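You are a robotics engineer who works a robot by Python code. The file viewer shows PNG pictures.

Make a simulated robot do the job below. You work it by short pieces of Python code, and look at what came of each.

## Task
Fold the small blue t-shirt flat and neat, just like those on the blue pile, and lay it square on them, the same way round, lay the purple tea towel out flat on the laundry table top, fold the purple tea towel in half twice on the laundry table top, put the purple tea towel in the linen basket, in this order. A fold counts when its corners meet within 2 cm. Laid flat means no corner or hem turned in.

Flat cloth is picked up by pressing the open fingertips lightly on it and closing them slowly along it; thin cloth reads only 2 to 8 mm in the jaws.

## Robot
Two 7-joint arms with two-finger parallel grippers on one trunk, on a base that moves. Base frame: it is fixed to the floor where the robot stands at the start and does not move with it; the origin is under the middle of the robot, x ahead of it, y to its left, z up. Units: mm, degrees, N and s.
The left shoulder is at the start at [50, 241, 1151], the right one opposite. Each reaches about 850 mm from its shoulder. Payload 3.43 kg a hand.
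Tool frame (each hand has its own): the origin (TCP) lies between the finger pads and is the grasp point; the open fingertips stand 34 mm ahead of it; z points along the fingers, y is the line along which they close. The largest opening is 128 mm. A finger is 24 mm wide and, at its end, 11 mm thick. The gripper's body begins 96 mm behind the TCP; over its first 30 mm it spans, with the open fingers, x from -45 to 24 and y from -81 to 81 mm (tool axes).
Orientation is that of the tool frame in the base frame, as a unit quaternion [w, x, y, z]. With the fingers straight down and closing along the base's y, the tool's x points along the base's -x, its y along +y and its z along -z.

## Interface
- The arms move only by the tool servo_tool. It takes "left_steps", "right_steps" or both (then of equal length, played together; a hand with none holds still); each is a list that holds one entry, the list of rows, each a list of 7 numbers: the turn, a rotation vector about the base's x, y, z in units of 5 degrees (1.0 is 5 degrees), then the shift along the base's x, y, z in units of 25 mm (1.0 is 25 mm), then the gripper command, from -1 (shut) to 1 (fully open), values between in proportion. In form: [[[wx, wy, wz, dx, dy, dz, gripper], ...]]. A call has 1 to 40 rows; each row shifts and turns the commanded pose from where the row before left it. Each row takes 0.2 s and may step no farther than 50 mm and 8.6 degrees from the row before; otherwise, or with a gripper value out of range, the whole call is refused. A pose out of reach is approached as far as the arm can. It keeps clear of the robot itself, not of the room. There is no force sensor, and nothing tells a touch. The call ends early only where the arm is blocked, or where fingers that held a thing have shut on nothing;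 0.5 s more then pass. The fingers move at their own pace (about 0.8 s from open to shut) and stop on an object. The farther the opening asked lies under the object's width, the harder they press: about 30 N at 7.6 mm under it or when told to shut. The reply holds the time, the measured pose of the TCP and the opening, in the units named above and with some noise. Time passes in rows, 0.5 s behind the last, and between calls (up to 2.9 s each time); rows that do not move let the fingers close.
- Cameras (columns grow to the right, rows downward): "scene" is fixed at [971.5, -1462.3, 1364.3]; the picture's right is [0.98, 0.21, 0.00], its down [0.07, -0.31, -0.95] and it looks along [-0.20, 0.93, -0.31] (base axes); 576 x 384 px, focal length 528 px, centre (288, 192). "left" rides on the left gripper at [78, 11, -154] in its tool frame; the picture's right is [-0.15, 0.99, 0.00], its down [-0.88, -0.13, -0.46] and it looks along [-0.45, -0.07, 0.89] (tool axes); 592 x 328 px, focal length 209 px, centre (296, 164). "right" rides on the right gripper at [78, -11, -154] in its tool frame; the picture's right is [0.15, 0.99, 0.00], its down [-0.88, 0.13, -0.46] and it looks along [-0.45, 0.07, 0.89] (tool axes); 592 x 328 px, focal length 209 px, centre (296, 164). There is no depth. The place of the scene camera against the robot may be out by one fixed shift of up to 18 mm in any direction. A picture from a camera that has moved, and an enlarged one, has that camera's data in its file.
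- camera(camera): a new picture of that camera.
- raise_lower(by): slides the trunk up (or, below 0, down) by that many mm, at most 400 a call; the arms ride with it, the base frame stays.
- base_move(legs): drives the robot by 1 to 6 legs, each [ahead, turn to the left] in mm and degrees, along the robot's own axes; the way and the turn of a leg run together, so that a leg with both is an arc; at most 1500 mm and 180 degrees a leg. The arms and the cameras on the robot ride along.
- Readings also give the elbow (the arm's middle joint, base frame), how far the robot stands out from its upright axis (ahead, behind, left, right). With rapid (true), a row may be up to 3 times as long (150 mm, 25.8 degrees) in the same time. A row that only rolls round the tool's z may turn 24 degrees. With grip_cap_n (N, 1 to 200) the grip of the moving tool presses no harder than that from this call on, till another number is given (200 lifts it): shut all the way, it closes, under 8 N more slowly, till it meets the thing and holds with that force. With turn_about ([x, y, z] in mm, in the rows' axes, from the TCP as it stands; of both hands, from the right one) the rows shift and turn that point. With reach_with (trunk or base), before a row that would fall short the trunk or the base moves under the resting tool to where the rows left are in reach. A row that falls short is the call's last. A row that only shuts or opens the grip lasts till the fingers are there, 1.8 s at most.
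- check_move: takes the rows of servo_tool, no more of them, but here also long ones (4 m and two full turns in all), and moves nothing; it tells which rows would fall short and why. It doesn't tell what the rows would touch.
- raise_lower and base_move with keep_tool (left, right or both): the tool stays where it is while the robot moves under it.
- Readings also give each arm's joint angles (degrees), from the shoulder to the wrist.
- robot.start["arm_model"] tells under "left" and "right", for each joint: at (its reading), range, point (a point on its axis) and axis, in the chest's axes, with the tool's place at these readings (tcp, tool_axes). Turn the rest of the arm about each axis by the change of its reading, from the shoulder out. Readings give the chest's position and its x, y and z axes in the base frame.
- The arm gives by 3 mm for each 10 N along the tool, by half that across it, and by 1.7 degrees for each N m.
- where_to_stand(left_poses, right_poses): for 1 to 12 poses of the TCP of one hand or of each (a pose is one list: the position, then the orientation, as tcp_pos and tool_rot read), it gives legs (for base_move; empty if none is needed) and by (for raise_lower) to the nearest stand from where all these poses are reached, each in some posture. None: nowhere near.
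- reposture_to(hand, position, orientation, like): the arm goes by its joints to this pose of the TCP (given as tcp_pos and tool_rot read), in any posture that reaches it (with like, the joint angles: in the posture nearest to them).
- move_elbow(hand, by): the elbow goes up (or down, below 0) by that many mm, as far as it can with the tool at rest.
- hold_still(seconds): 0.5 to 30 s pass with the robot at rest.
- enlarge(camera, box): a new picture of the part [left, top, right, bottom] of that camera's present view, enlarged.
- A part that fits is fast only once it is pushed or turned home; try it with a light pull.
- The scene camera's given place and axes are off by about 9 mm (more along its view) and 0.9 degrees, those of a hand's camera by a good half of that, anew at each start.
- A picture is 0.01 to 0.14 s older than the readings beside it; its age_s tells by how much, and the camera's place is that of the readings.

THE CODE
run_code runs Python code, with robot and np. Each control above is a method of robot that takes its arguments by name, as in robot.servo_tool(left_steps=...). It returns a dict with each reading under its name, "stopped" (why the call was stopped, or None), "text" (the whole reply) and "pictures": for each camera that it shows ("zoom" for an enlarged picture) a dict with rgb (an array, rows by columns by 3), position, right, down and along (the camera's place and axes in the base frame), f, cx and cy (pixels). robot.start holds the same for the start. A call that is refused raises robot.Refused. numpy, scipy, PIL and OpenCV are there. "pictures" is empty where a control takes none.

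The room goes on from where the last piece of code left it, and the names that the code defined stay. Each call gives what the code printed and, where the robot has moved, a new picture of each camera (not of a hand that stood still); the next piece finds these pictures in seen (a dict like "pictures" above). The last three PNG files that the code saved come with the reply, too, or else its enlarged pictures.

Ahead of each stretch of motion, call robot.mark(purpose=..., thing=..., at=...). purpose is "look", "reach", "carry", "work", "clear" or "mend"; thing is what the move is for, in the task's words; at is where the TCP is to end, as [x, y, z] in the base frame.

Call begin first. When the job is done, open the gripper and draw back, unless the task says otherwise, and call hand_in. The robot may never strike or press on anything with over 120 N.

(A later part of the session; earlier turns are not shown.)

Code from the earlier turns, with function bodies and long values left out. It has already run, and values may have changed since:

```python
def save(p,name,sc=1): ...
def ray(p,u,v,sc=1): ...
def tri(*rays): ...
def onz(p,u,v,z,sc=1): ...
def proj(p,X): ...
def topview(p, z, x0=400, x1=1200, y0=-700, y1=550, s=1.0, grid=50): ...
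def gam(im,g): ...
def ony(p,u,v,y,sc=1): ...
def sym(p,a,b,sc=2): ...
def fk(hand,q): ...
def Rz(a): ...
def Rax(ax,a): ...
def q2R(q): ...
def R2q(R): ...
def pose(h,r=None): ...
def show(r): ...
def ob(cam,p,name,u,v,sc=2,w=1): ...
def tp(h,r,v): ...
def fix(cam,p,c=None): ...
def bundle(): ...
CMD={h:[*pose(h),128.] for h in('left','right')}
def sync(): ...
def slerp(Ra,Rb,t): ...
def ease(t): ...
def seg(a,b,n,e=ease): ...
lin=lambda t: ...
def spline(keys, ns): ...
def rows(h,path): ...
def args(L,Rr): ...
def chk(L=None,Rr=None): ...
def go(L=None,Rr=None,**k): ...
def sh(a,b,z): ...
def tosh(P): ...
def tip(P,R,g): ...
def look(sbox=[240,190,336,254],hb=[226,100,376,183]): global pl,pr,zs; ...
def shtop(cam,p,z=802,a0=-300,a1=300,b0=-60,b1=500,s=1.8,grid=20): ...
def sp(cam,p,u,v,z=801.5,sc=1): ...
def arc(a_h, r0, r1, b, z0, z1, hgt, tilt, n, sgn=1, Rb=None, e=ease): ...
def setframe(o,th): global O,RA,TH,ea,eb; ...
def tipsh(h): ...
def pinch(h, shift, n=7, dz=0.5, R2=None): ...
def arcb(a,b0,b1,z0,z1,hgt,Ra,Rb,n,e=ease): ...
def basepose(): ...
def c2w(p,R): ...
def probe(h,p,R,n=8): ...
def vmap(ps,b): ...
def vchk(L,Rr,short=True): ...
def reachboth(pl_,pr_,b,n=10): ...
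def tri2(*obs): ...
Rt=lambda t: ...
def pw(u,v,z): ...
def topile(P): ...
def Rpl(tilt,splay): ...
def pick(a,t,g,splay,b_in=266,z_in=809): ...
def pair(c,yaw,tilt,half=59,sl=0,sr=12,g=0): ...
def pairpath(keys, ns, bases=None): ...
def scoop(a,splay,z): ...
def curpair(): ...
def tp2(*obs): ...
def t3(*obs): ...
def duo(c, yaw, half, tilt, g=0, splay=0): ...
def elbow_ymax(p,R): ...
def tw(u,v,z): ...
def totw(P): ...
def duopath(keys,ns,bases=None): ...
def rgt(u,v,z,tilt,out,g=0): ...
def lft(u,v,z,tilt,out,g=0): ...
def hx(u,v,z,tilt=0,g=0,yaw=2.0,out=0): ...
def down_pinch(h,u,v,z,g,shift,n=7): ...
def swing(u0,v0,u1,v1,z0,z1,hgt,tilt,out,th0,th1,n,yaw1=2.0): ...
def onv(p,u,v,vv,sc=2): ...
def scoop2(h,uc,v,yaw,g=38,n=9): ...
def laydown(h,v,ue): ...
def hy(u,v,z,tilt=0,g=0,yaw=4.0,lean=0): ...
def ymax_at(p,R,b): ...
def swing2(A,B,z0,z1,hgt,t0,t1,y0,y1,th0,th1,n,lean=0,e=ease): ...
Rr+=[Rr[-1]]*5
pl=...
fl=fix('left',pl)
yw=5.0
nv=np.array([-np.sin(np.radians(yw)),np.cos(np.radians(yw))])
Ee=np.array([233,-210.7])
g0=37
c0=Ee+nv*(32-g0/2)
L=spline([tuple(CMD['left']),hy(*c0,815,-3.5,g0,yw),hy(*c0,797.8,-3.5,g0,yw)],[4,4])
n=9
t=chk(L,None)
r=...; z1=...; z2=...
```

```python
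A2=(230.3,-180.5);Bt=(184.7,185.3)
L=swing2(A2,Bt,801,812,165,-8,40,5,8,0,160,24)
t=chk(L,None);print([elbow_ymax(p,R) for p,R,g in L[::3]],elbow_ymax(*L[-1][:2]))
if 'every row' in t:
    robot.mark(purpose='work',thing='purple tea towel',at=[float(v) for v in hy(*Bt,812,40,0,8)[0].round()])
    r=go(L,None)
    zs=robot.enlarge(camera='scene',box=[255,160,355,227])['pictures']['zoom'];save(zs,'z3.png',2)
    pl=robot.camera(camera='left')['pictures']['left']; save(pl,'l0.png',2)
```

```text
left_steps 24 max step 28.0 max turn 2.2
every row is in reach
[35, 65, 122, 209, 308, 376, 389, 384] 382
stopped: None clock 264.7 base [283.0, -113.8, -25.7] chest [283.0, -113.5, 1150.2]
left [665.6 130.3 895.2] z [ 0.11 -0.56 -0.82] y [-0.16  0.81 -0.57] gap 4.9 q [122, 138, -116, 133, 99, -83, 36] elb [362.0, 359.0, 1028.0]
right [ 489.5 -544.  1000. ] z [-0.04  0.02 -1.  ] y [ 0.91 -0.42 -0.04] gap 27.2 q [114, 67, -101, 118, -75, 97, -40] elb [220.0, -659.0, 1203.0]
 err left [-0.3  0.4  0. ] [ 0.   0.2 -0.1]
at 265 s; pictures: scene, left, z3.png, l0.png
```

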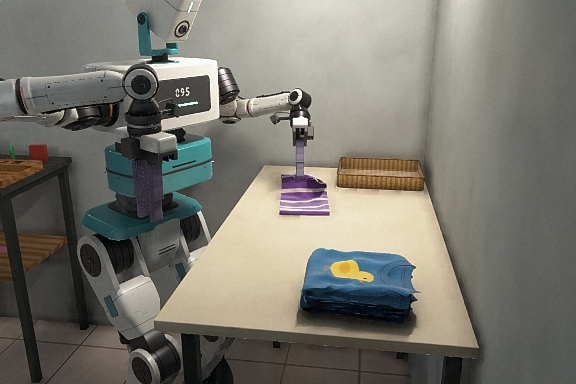

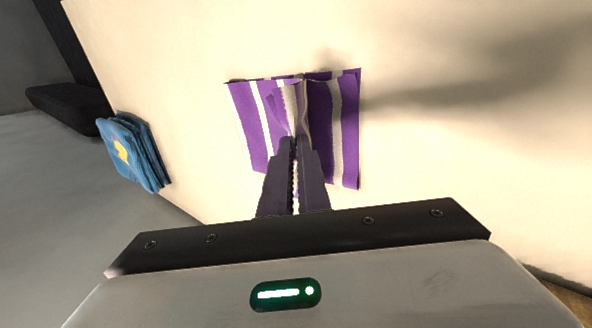

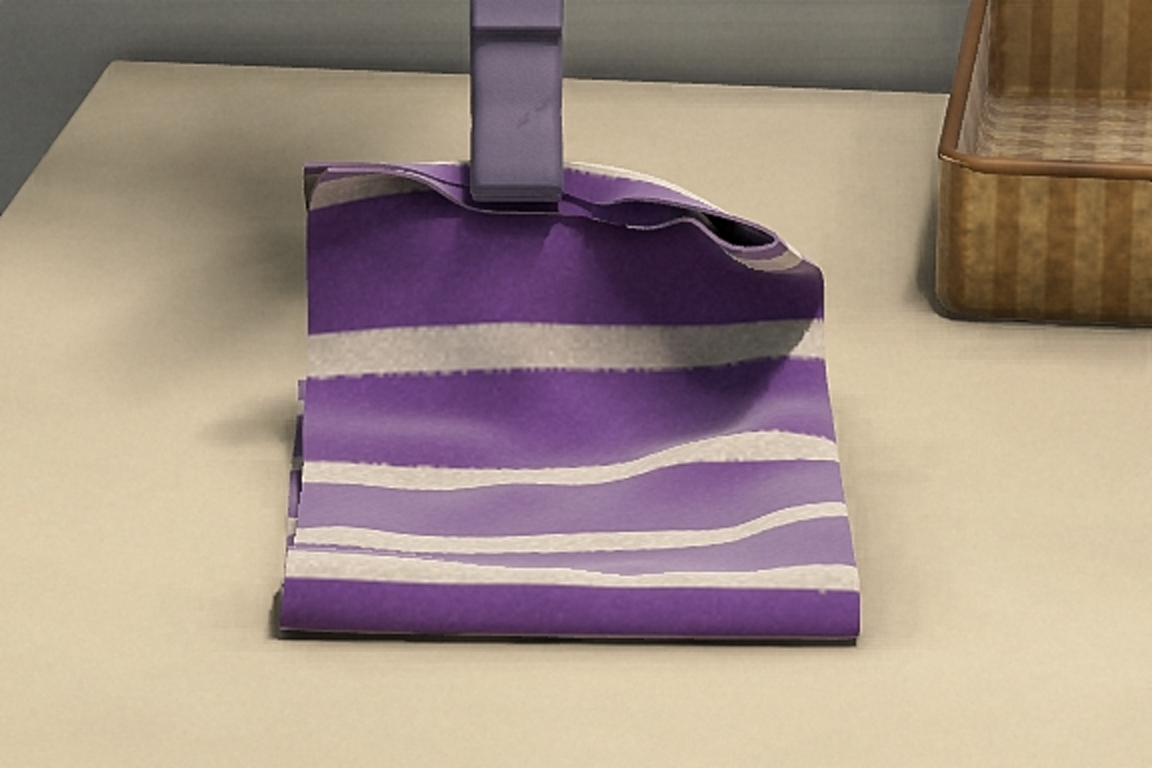

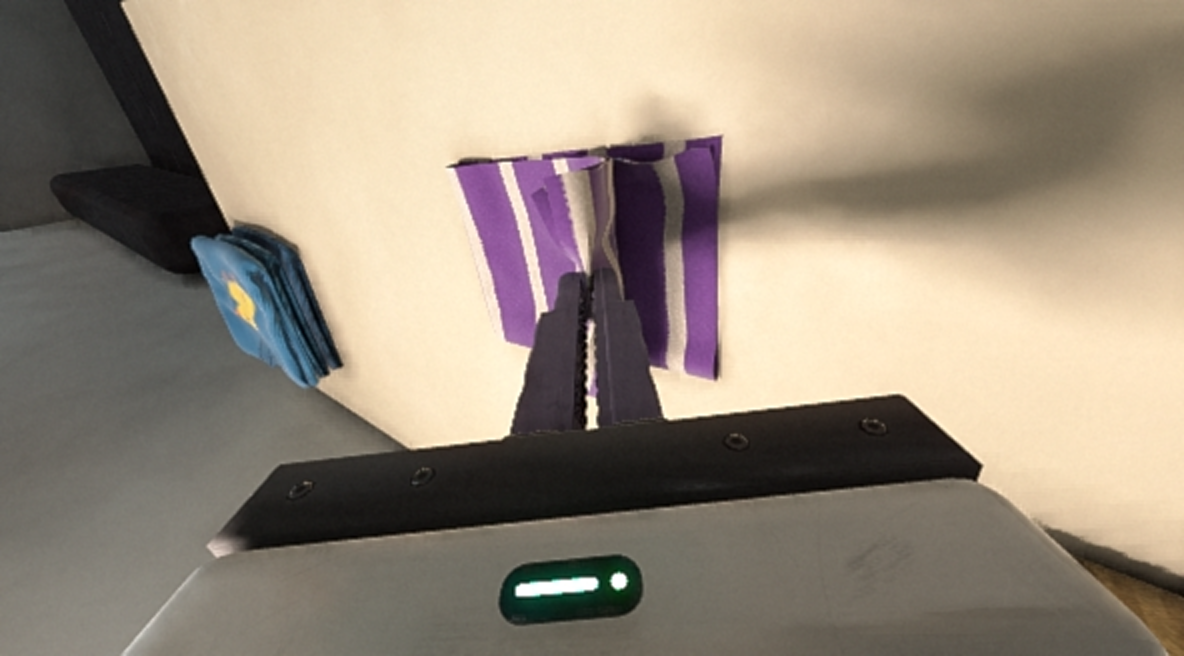

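```python
fs=fix('scene',zs);fl=fix('left',pl)
print('bot NL',totw(onz(fl,722,136,800,2)),'top NL',totw(onz(fl,712,147,805,2)),'fold-corner L',totw(onz(fl,715,378,808,2)),'edge mid',totw(onz(fl,718,260,802,2)))
print('apex near',t3(('scene',zs,281,626),('left',pl,447,166))[1],totw(t3(('scene',zs,281,626),('left',pl,447,166))[0]),' far',totw(onz(fs,858,628,806,2)))
print('tips',totw(pose('left')[0]+34*pose('left')[1][:,2]))
z1=robot.enlarge(camera='left',box=[210,55,380,149])['pictures']['zoom'];save(z1,'z1.png',2)
pr=robot.camera(camera='right')['pictures']['right']
print(proj(fix('right',pr),tw(130,100,815)))
```

```text
bot NL [118.6 210.8 800. ] top NL [123.2 208.1 805. ] fold-corner L [256.1 228.4 808. ] edge mid [181.4 218.  802. ]
apex near [0.4, 0.4] [147.7   3.6 804.7]  far [291.9  19.7 806. ]
tips [185.7 174.7 867.2]
[  195.50573304 -1782.04704818]
at 265 s; pictures: z1.png
```

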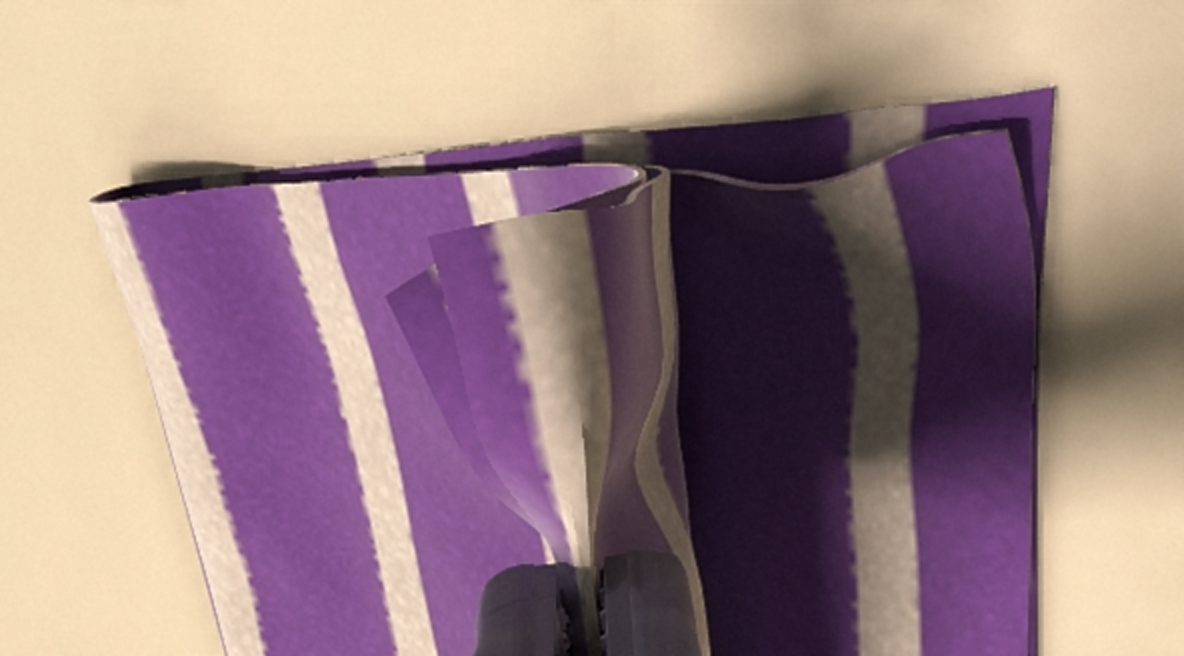

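```python
L=spline([tuple(CMD['left']),hy(184.5,184,835,43,0,8),hy(184,188,816,46,0,8)],[4,3])
t=chk(L,None);print([elbow_ymax(p,R) for p,R,g in L[::3]],elbow_ymax(*L[-1][:2]))
if 'every row' in t:
    r=go(L,None)
    zs=robot.enlarge(camera='scene',box=[268,172,340,220])['pictures']['zoom'];save(zs,'z3.png',2)
    z1=robot.enlarge(camera='left',box=[190,50,390,161])['pictures']['zoom'];save(z1,'z1.png',2)
```

```text
left_steps 7 max step 10.6 max turn 2.1
every row is in reach
[382, 383, 385] 385
stopped: None clock 267.4 base [283.0, -113.8, -25.7] chest [283.0, -113.5, 1149.3]
left [660.7 149.4 840.5] z [ 0.15 -0.7  -0.7 ] y [-0.14  0.68 -0.72] gap 4.9 q [112, 141, -124, 121, 110, -68, 12] elb [333.0, 360.0, 1052.0]
right [ 489.6 -544.1 1000.2] z [-0.04  0.02 -1.  ] y [ 0.91 -0.42 -0.04] gap 27.2 q [114, 67, -101, 118, -75, 97, -40] elb [220.0, -659.0, 1202.0]
 err left [-1.1  1.   0.9] [ 0.2 -0.  -0.1]
at 267 s; pictures: scene, left, z3.png, z1.png
```

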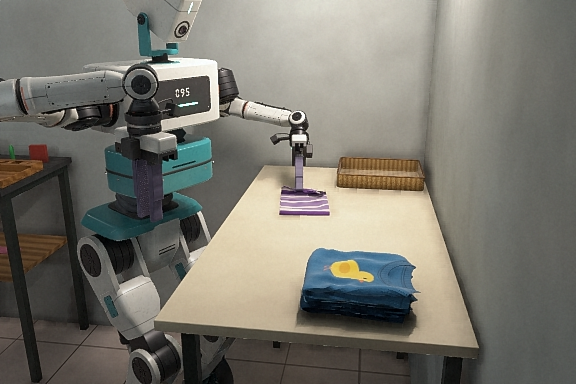

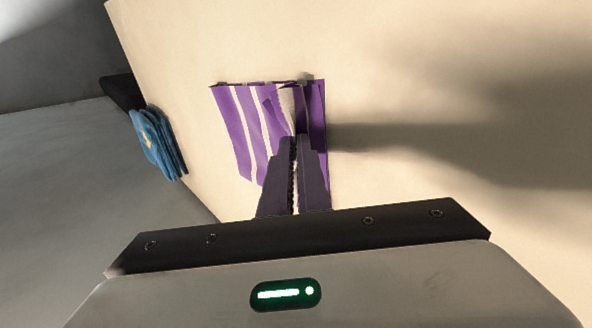

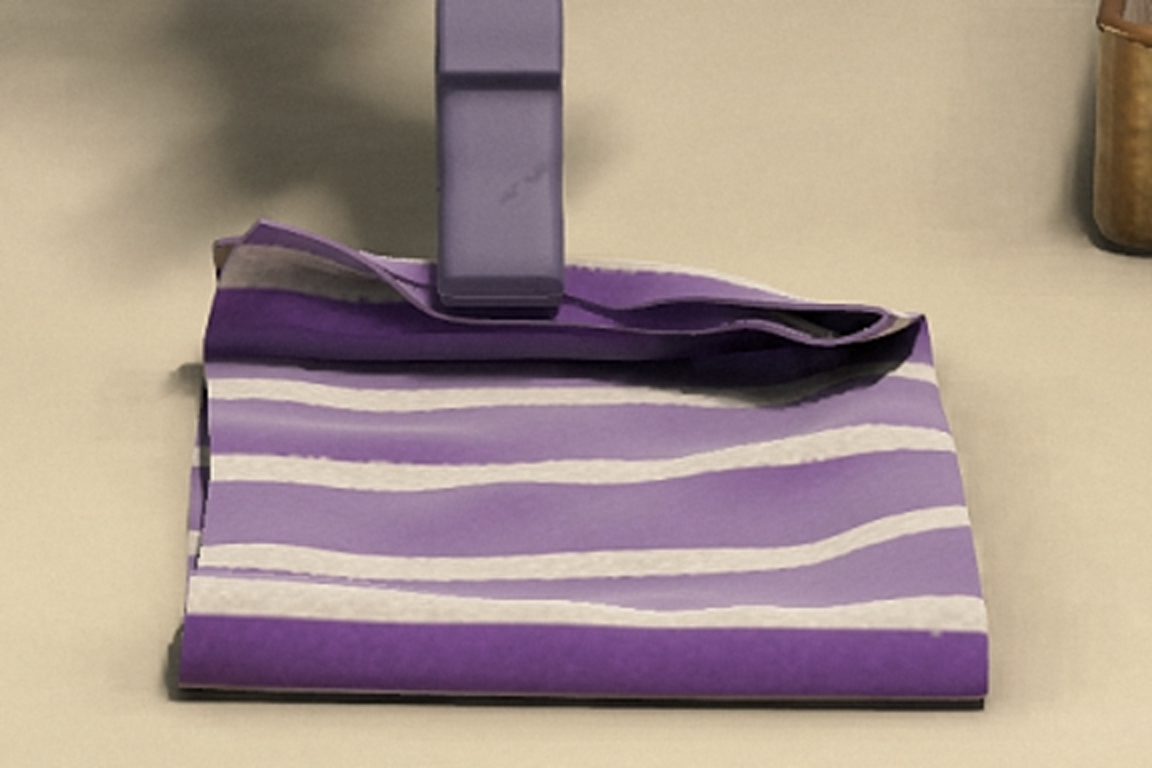

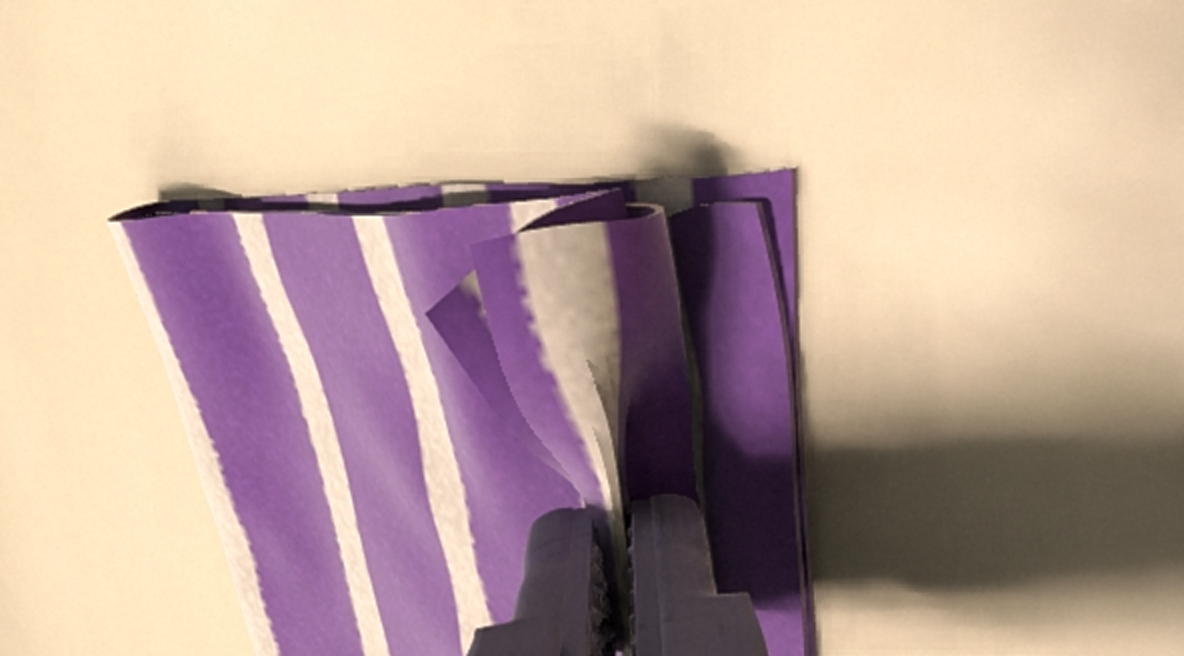

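```python
fs=fix('scene',zs);fl=fix('left',z1)
for n,a,b in[('ear corner A',(260,220),(427,313)),('ear corner B',(216,242),(470,245)),('s2 inner',(208,398),(511,203)),('s2 outer',(208,380),(556,200)),('s3 in',(211,478),(353,216)),('s3 out',(212,456),(383,216)),('apex',(181,680),(109,217)),('crest',(205,345),(622,188))]:
    P,e=t3(('scene',zs,*a),('left',z1,*b));print(n,totw(P),e)
print('bot NL',totw(onz(fl,797,168,800,2)),'top NL',totw(onz(fl,757,203,805,2)),'C',[totw(onz(fl,665,210,zz,2)) for zz in(808,815,822)],[totw(onz(fl,700,480,zz,2)) for zz in(806,812)])
print('tips',totw(pose('left')[0]+34*pose('left')[1][:,2]))
z2=robot.enlarge(camera='left',box=[255,70,345,120])['pictures']['zoom'];save(z2,'z1.png',2)
```

```text
ear corner A [136.2 173.6 838. ] [0.4, 0.4]
ear corner B [126.9 177.4 831.7] [0.6, 0.6]
s2 inner [128.4 156.4 806. ] [0.4, 0.4]
s2 outer [126.5 167.7 805.9] [0.4, 0.4]
s3 in [136.5 108.6 806.4] [0.3, 0.3]
s3 out [135.  119.6 806.9] [0.3, 0.3]
apex [149.7  -2.2 807.4] [1.3, 1.3]
crest [122.9 184.6 807.4] [0.0, 0.0]
bot NL [118.4 211.8 800. ] top NL [122.5 208.9 805. ] C [array([124.8, 194. , 808. ]), array([122.7, 200.6, 815. ]), array([120.7, 207.2, 822. ])] [array([166.9, 198.7, 806. ]), array([163.3, 204.2, 812. ])]
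tips [182.9 189.1 816.8]
at 267 s; pictures: z1.png
```

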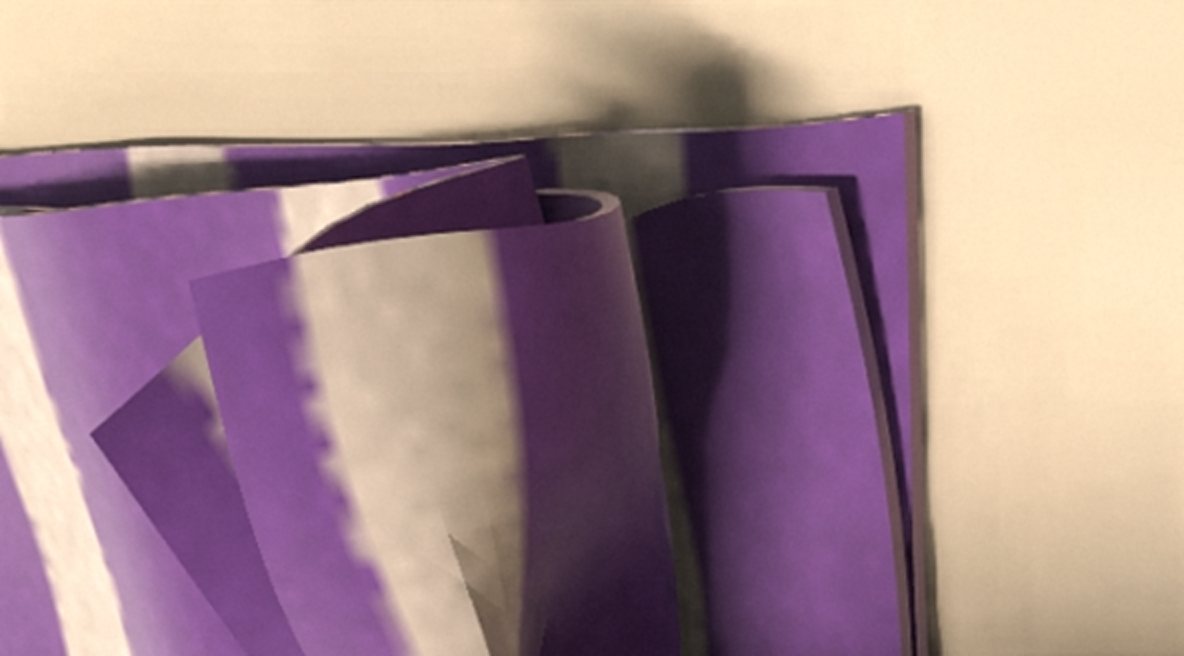

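```python
L=spline([tuple(CMD['left']),hy(187,160,870,38,0,8),hy(195,100,925,28,0,8),hy(189,146,875,38,0,8),hy(185,173,824,45,0,8)],[4,5,5,5])
t=chk(L,None);print([elbow_ymax(p,R) for p,R,g in L[::3]],elbow_ymax(*L[-1][:2]))
if 'every row' in t:
    r=go(L,None)
    zs=robot.enlarge(camera='scene',box=[268,172,340,220])['pictures']['zoom'];save(zs,'z3.png',2)
    z1=robot.enlarge(camera='left',box=[190,50,390,161])['pictures']['zoom'];save(z1,'z1.png',2)
```

```text
left_steps 19 max step 23.0 max turn 2.0
every row is in reach
[383, 383, 389, 390, 386, 384, 385] 385
stopped: None clock 271.7 base [283.1, -113.8, -25.7] chest [283.0, -113.6, 1150.8]
left [662.8 134.  848.5] z [ 0.14 -0.69 -0.71] y [-0.14  0.7  -0.7 ] gap 4.9 q [102, 135, -122, 124, 114, -58, 13] elb [351.0, 377.0, 1096.0]
right [ 489.6 -544.1 1000.1] z [-0.04  0.02 -1.  ] y [ 0.91 -0.42 -0.04] gap 27.2 q [114, 67, -101, 118, -75, 97, -40] elb [220.0, -659.0, 1203.0]
 err left [-1.1  0.9  0.5] [ 0.3 -0.1 -0.2]
at 272 s; pictures: scene, left, z3.png, z1.png
```

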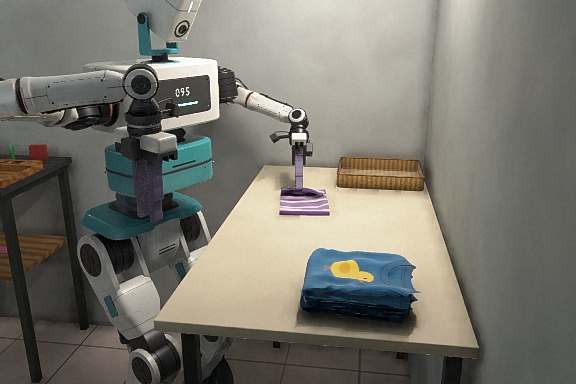

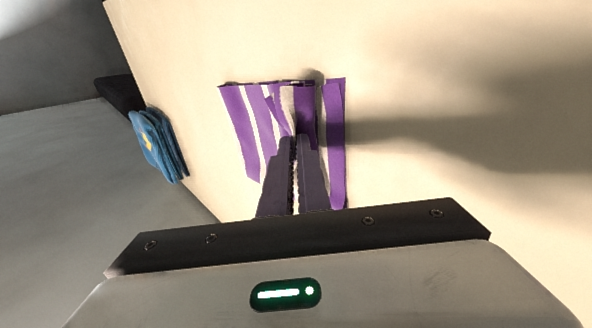

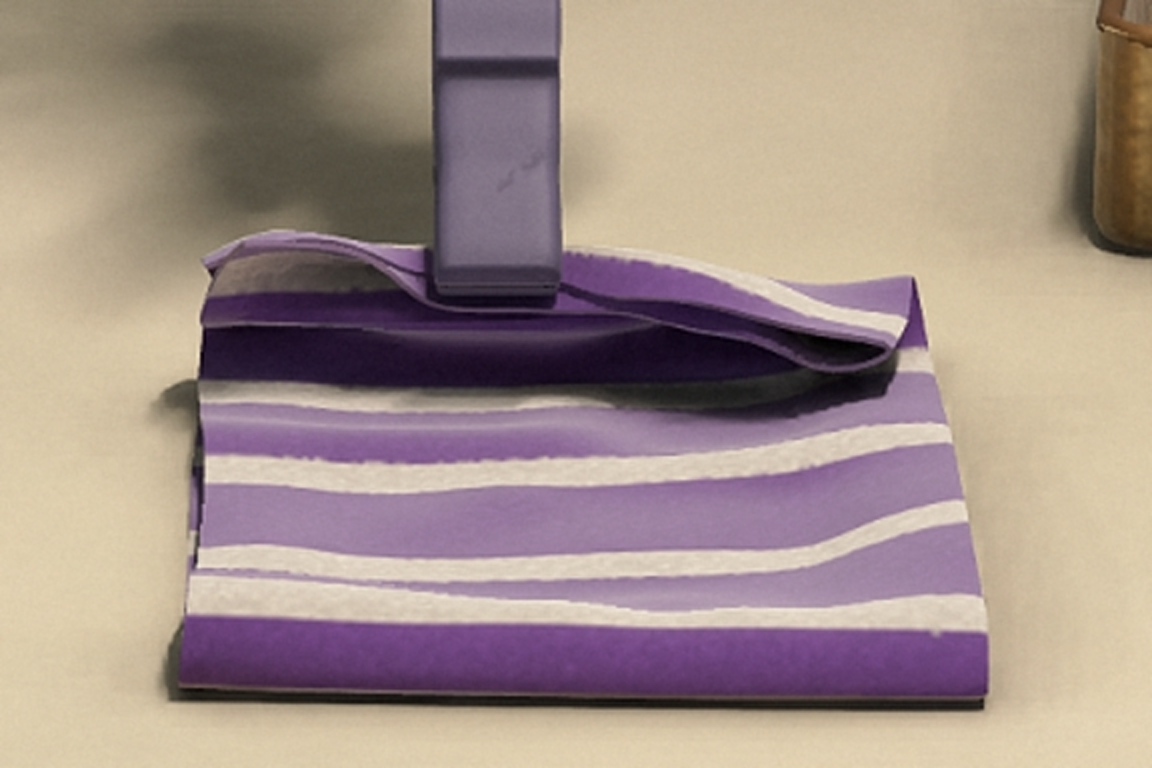

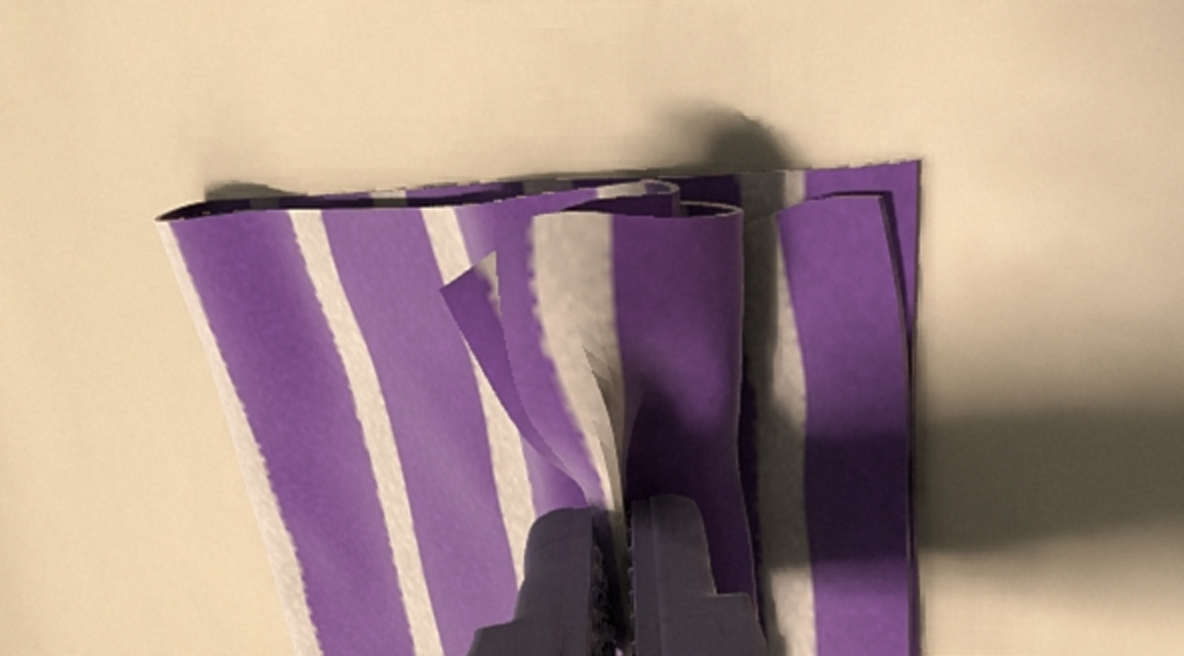

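```python
L=spline([tuple(CMD['left']),hy(184.5,180,840,47,0,8),hy(183.5,190,828,50,0,8)],[3,3])
t=chk(L,None);print([elbow_ymax(p,R) for p,R,g in L[::3]],elbow_ymax(*L[-1][:2]))
if 'every row' in t:
    r=go(L,None)
    zs=robot.enlarge(camera='scene',box=[268,172,340,220])['pictures']['zoom'];save(zs,'z3.png',2)
    z1=robot.enlarge(camera='left',box=[190,50,390,161])['pictures']['zoom'];save(z1,'z1.png',2)
```

```text
left_steps 6 max step 8.6 max turn 1.0
every row is in reach
[384, 383] 384
stopped: None clock 273.3 base [283.1, -113.8, -25.7] chest [283.1, -113.4, 1150.7]
left [660.1 152.5 850. ] z [ 0.16 -0.75 -0.64] y [-0.13  0.63 -0.77] gap 4.7 q [101, 136, -123, 119, 124, -60, 1] elb [343.0, 376.0, 1101.0]
right [ 489.8 -543.9 1000.5] z [-0.03  0.02 -1.  ] y [ 0.91 -0.42 -0.04] gap 27.2 q [114, 67, -101, 118, -75, 97, -40] elb [220.0, -659.0, 1203.0]
 err left [-0.8  0.5  0.1] [-0.1 -0.2 -0.2]
at 273 s; pictures: scene, left, z3.png, z1.png
```

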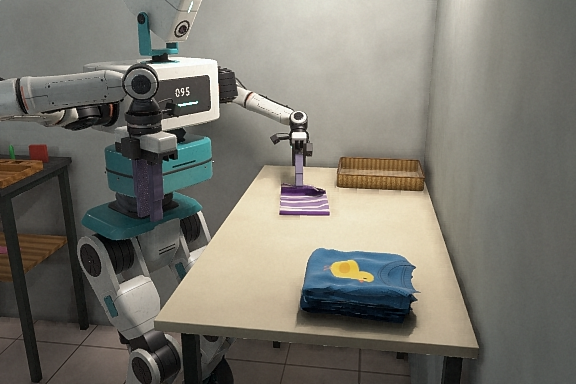

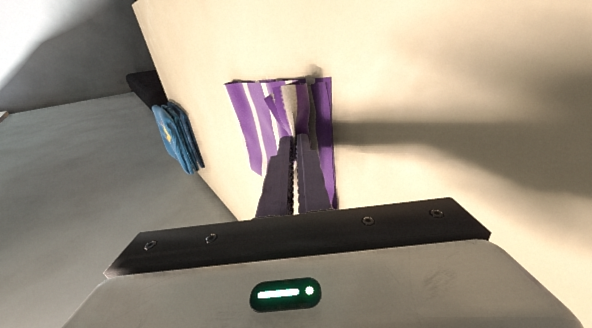

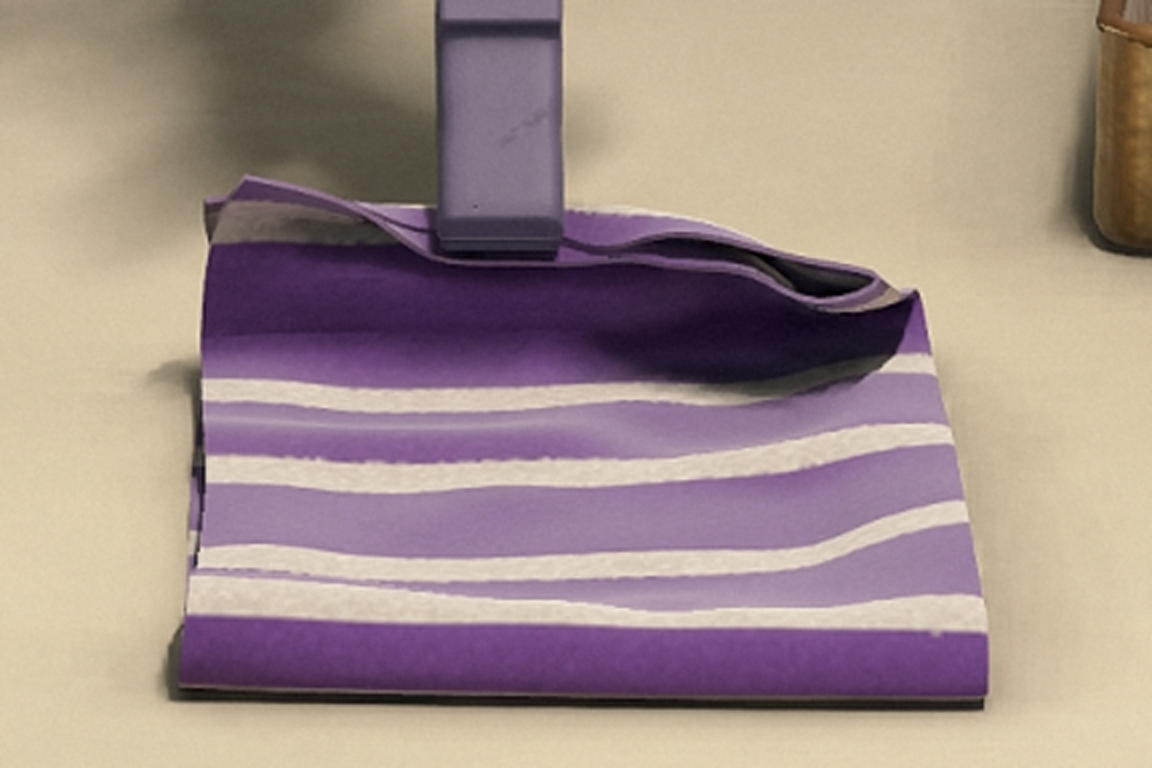

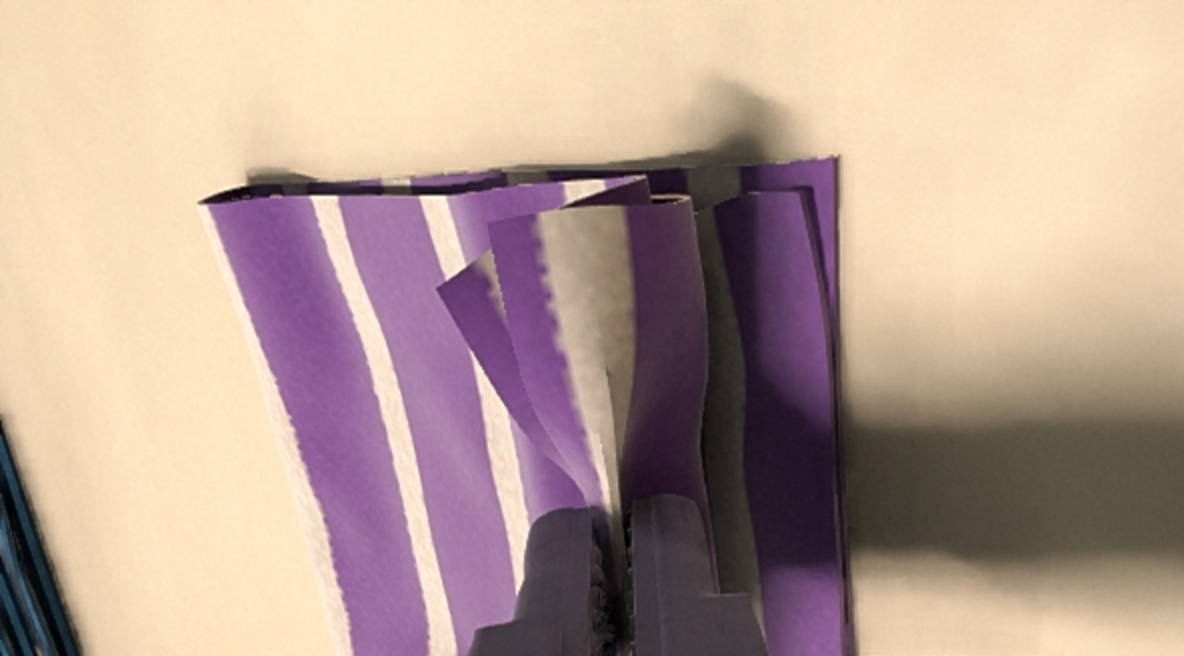

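```python
L=[hy(183.5,190,831,50,6,8)]
L+=spline([L[-1],hy(181,209,852,50,62,8),hy(178,222,880,42,62,8),hy(183,190,915,22,50,8)],[4,3,5])
t=chk(L,None);print([elbow_ymax(p,R) for p,R,g in L[::3]],elbow_ymax(*L[-1][:2]))
if 'every row' in t:
    r=go(L,None)
    zs=robot.enlarge(camera='scene',box=[268,175,340,223])['pictures']['zoom'];save(zs,'z3.png',2)
    z1=robot.enlarge(camera='left',box=[170,35,390,157])['pictures']['zoom'];save(z1,'z1.png',2)
```

```text
left_steps 13 max step 16.2 max turn 4.0
every row is in reach
[384, 381, 374, 373, 386] 386
stopped: None clock 276.4 base [283.0, -113.8, -25.7] chest [282.9, -113.5, 1150.6]
left [661.4 139.5 946.8] z [ 0.08 -0.36 -0.93] y [-0.19  0.91 -0.37] gap 49.7 q [79, 128, -80, 138, 110, -69, 45] elb [390.0, 388.0, 1188.0]
right [ 489.5 -544.  1000.2] z [-0.04  0.02 -1.  ] y [ 0.91 -0.42 -0.04] gap 27.2 q [114, 67, -101, 118, -75, 97, -40] elb [220.0, -659.0, 1203.0]
 err left [-1.7  0.6  0.3] [ 0.1 -0.3  0.2]
at 276 s; pictures: scene, left, z3.png, z1.png
```

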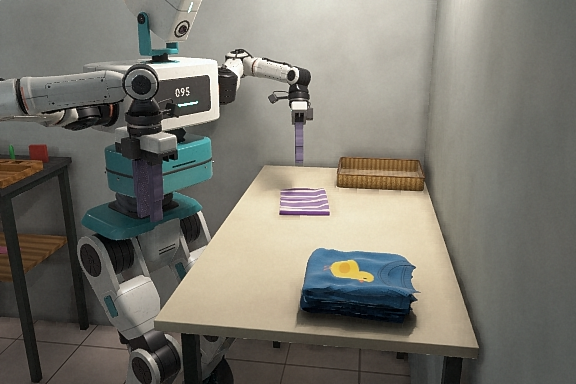

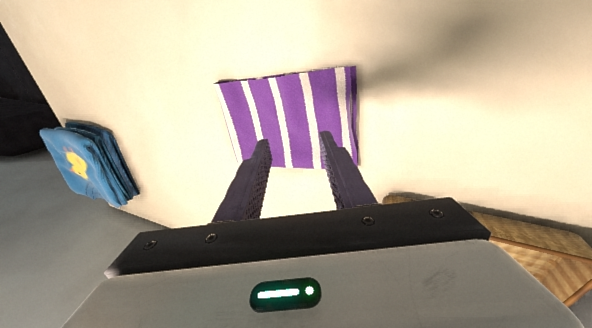

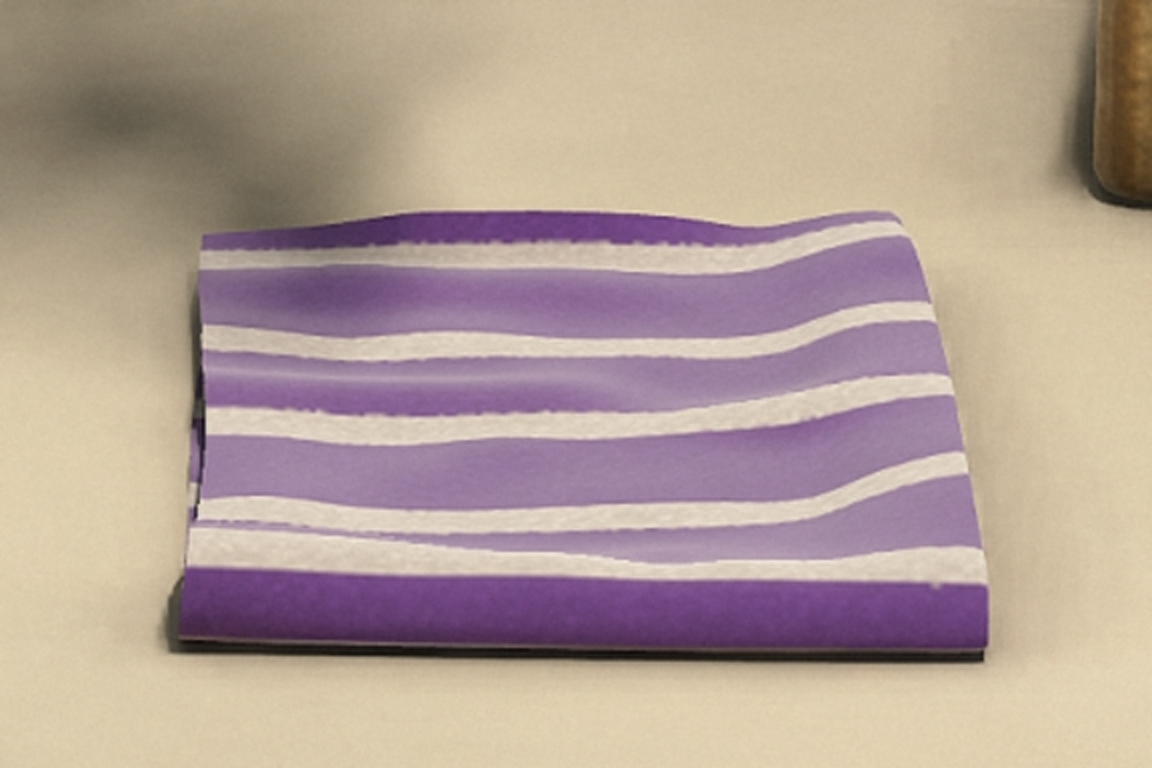

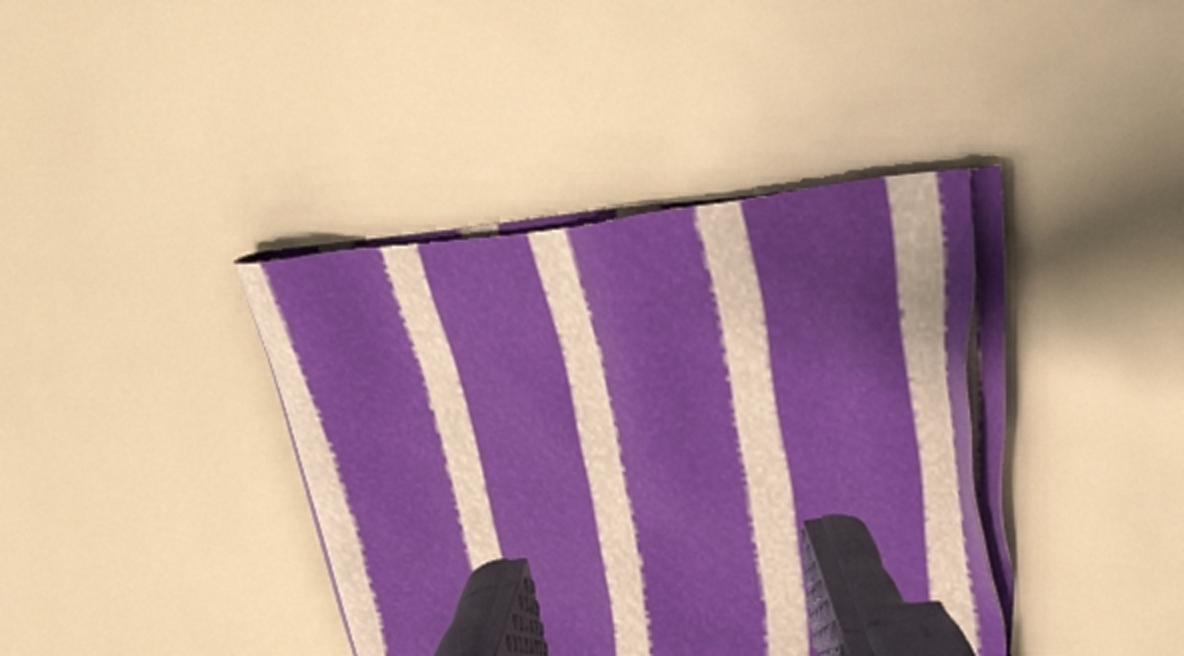

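```python
fs=fix('scene',zs);fl=fix('left',z1)
P,e=t3(('scene',zs,203,234),('left',z1,971,168));print('top corner',totw(P),e)
for zz in(801,804,807): print('third corner at z',zz,totw(onz(fl,1002,165,zz,2)))
print('known lower corners in picture',2*proj(fl,tw(118.4,211.8,800)),2*proj(fl,tw(122.5,208.9,804)))
z2=robot.enlarge(camera='left',box=[315,52,385,91])['pictures']['zoom'];save(z2,'z1.png',2)
z3=robot.enlarge(camera='left',box=[300,110,420,177])['pictures']['zoom'];save(z3,'z2.png',2)
pl=robot.camera(camera='left')['pictures']['left']; save(pl,'l0.png',2)
```

```text
top corner [116.  222.3 808.1] [0.4, 0.4]
third corner at z 801 [115.4 228.1 801. ]
third corner at z 804 [115.1 228.4 804. ]
third corner at z 807 [114.8 228.9 807. ]
known lower corners in picture [929.84734507 176.74289849] [912.55035307 197.0465541 ]
at 276 s; pictures: z1.png, z2.png, l0.png
```

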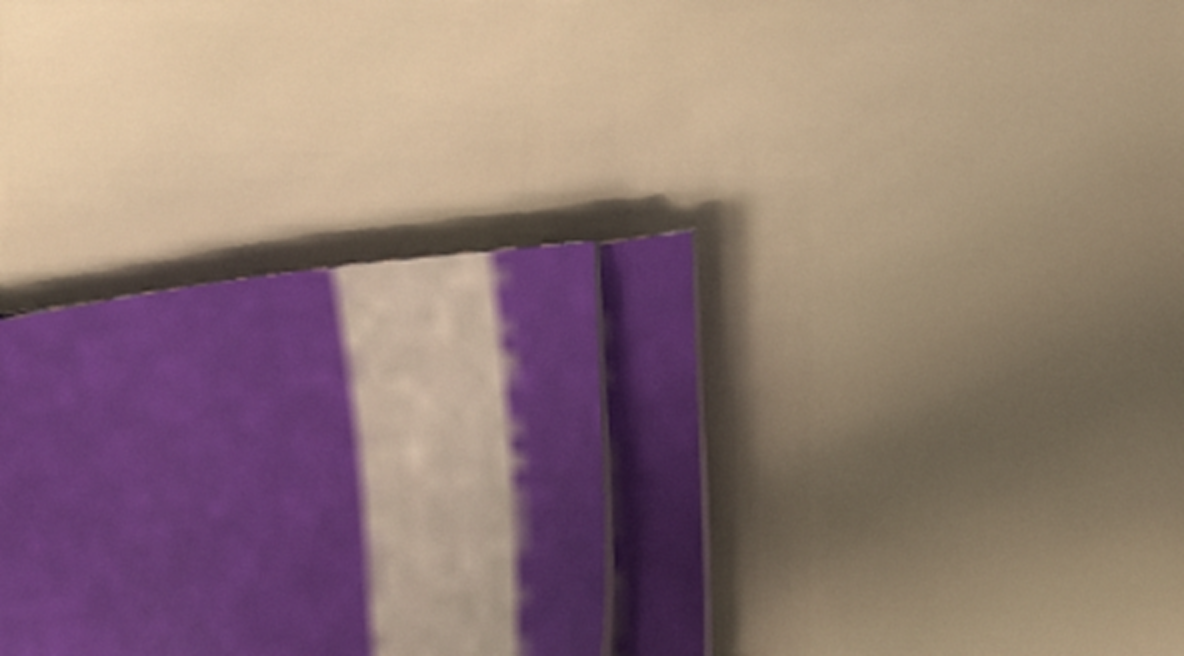

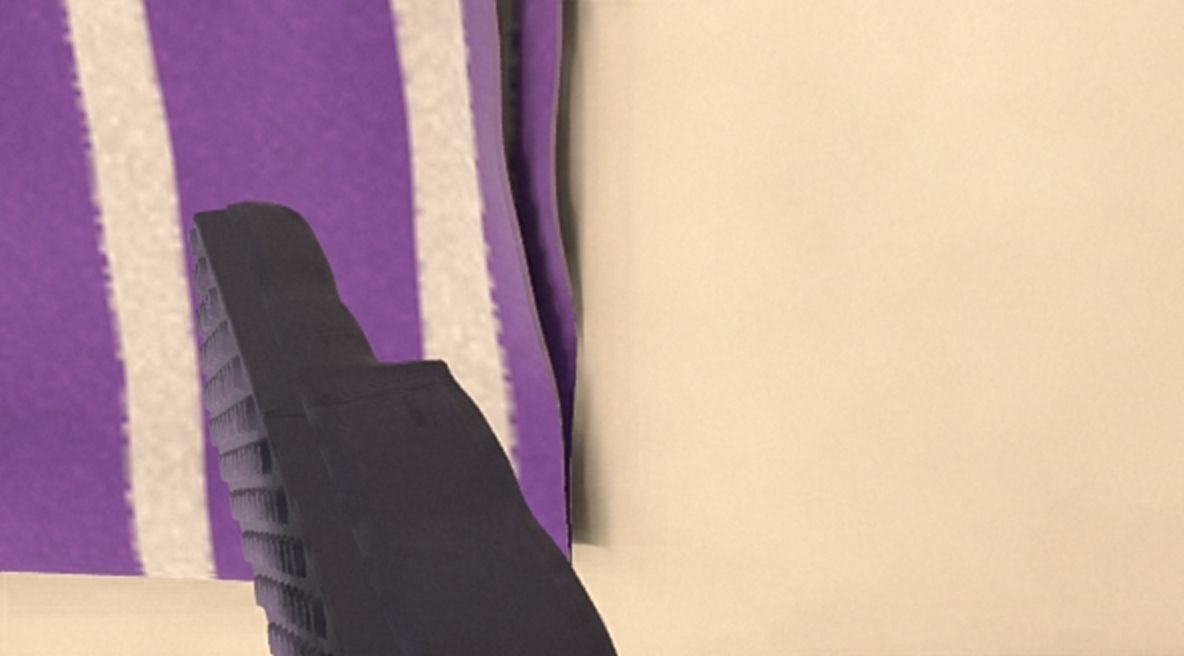

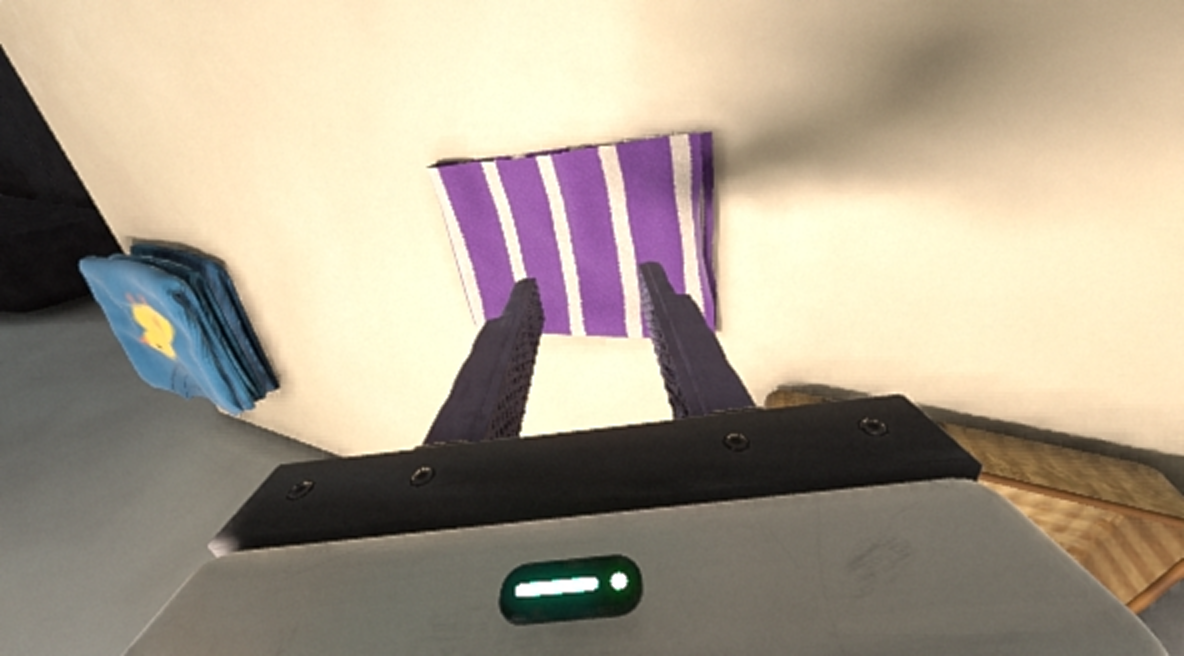

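```python
robot.mark(purpose='mend',thing='purple tea towel',at=[float(v) for v in hy(220,20,805,-12,24,6.7)[0].round()])
L=spline([tuple(CMD['left']),hy(206,85,890,0,34,7),hy(220,20,838,-12,24,6.7)],[6,6])
t=chk(L,None);print([elbow_ymax(p,R) for p,R,g in L[::3]],elbow_ymax(*L[-1][:2]))
if 'every row' in t:
    r=go(L,None)
    zs=robot.enlarge(camera='scene',box=[268,178,340,226])['pictures']['zoom'];save(zs,'z3.png',2)
    z1=robot.enlarge(camera='left',box=[220,55,420,166])['pictures']['zoom'];save(z1,'z1.png',2)
    z2=robot.enlarge(camera='left',box=[260,62,350,112])['pictures']['zoom'];save(z2,'z2.png',2)
```

```text
left_steps 12 max step 23.5 max turn 3.7
every row is in reach
[390, 366, 304, 246] 212
stopped: None clock 279.2 base [283.0, -113.8, -25.7] chest [283.0, -113.5, 1148.9]
left [713.7 -47.1 872.1] z [-0.04  0.2  -0.98] y [-0.18  0.96  0.21] gap 25.6 q [74, 52, -80, 119, 83, -104, 103] elb [712.0, 205.0, 1094.0]
right [ 489.5 -544.  1000.3] z [-0.04  0.02 -1.  ] y [ 0.91 -0.42 -0.04] gap 27.2 q [114, 67, -101, 118, -75, 97, -40] elb [220.1, -659.0, 1202.0]
 err left [-1.1  0.7  0.8] [-0.   0.2  0.2]
at 279 s; pictures: scene, left, z3.png, z1.png, z2.png
```

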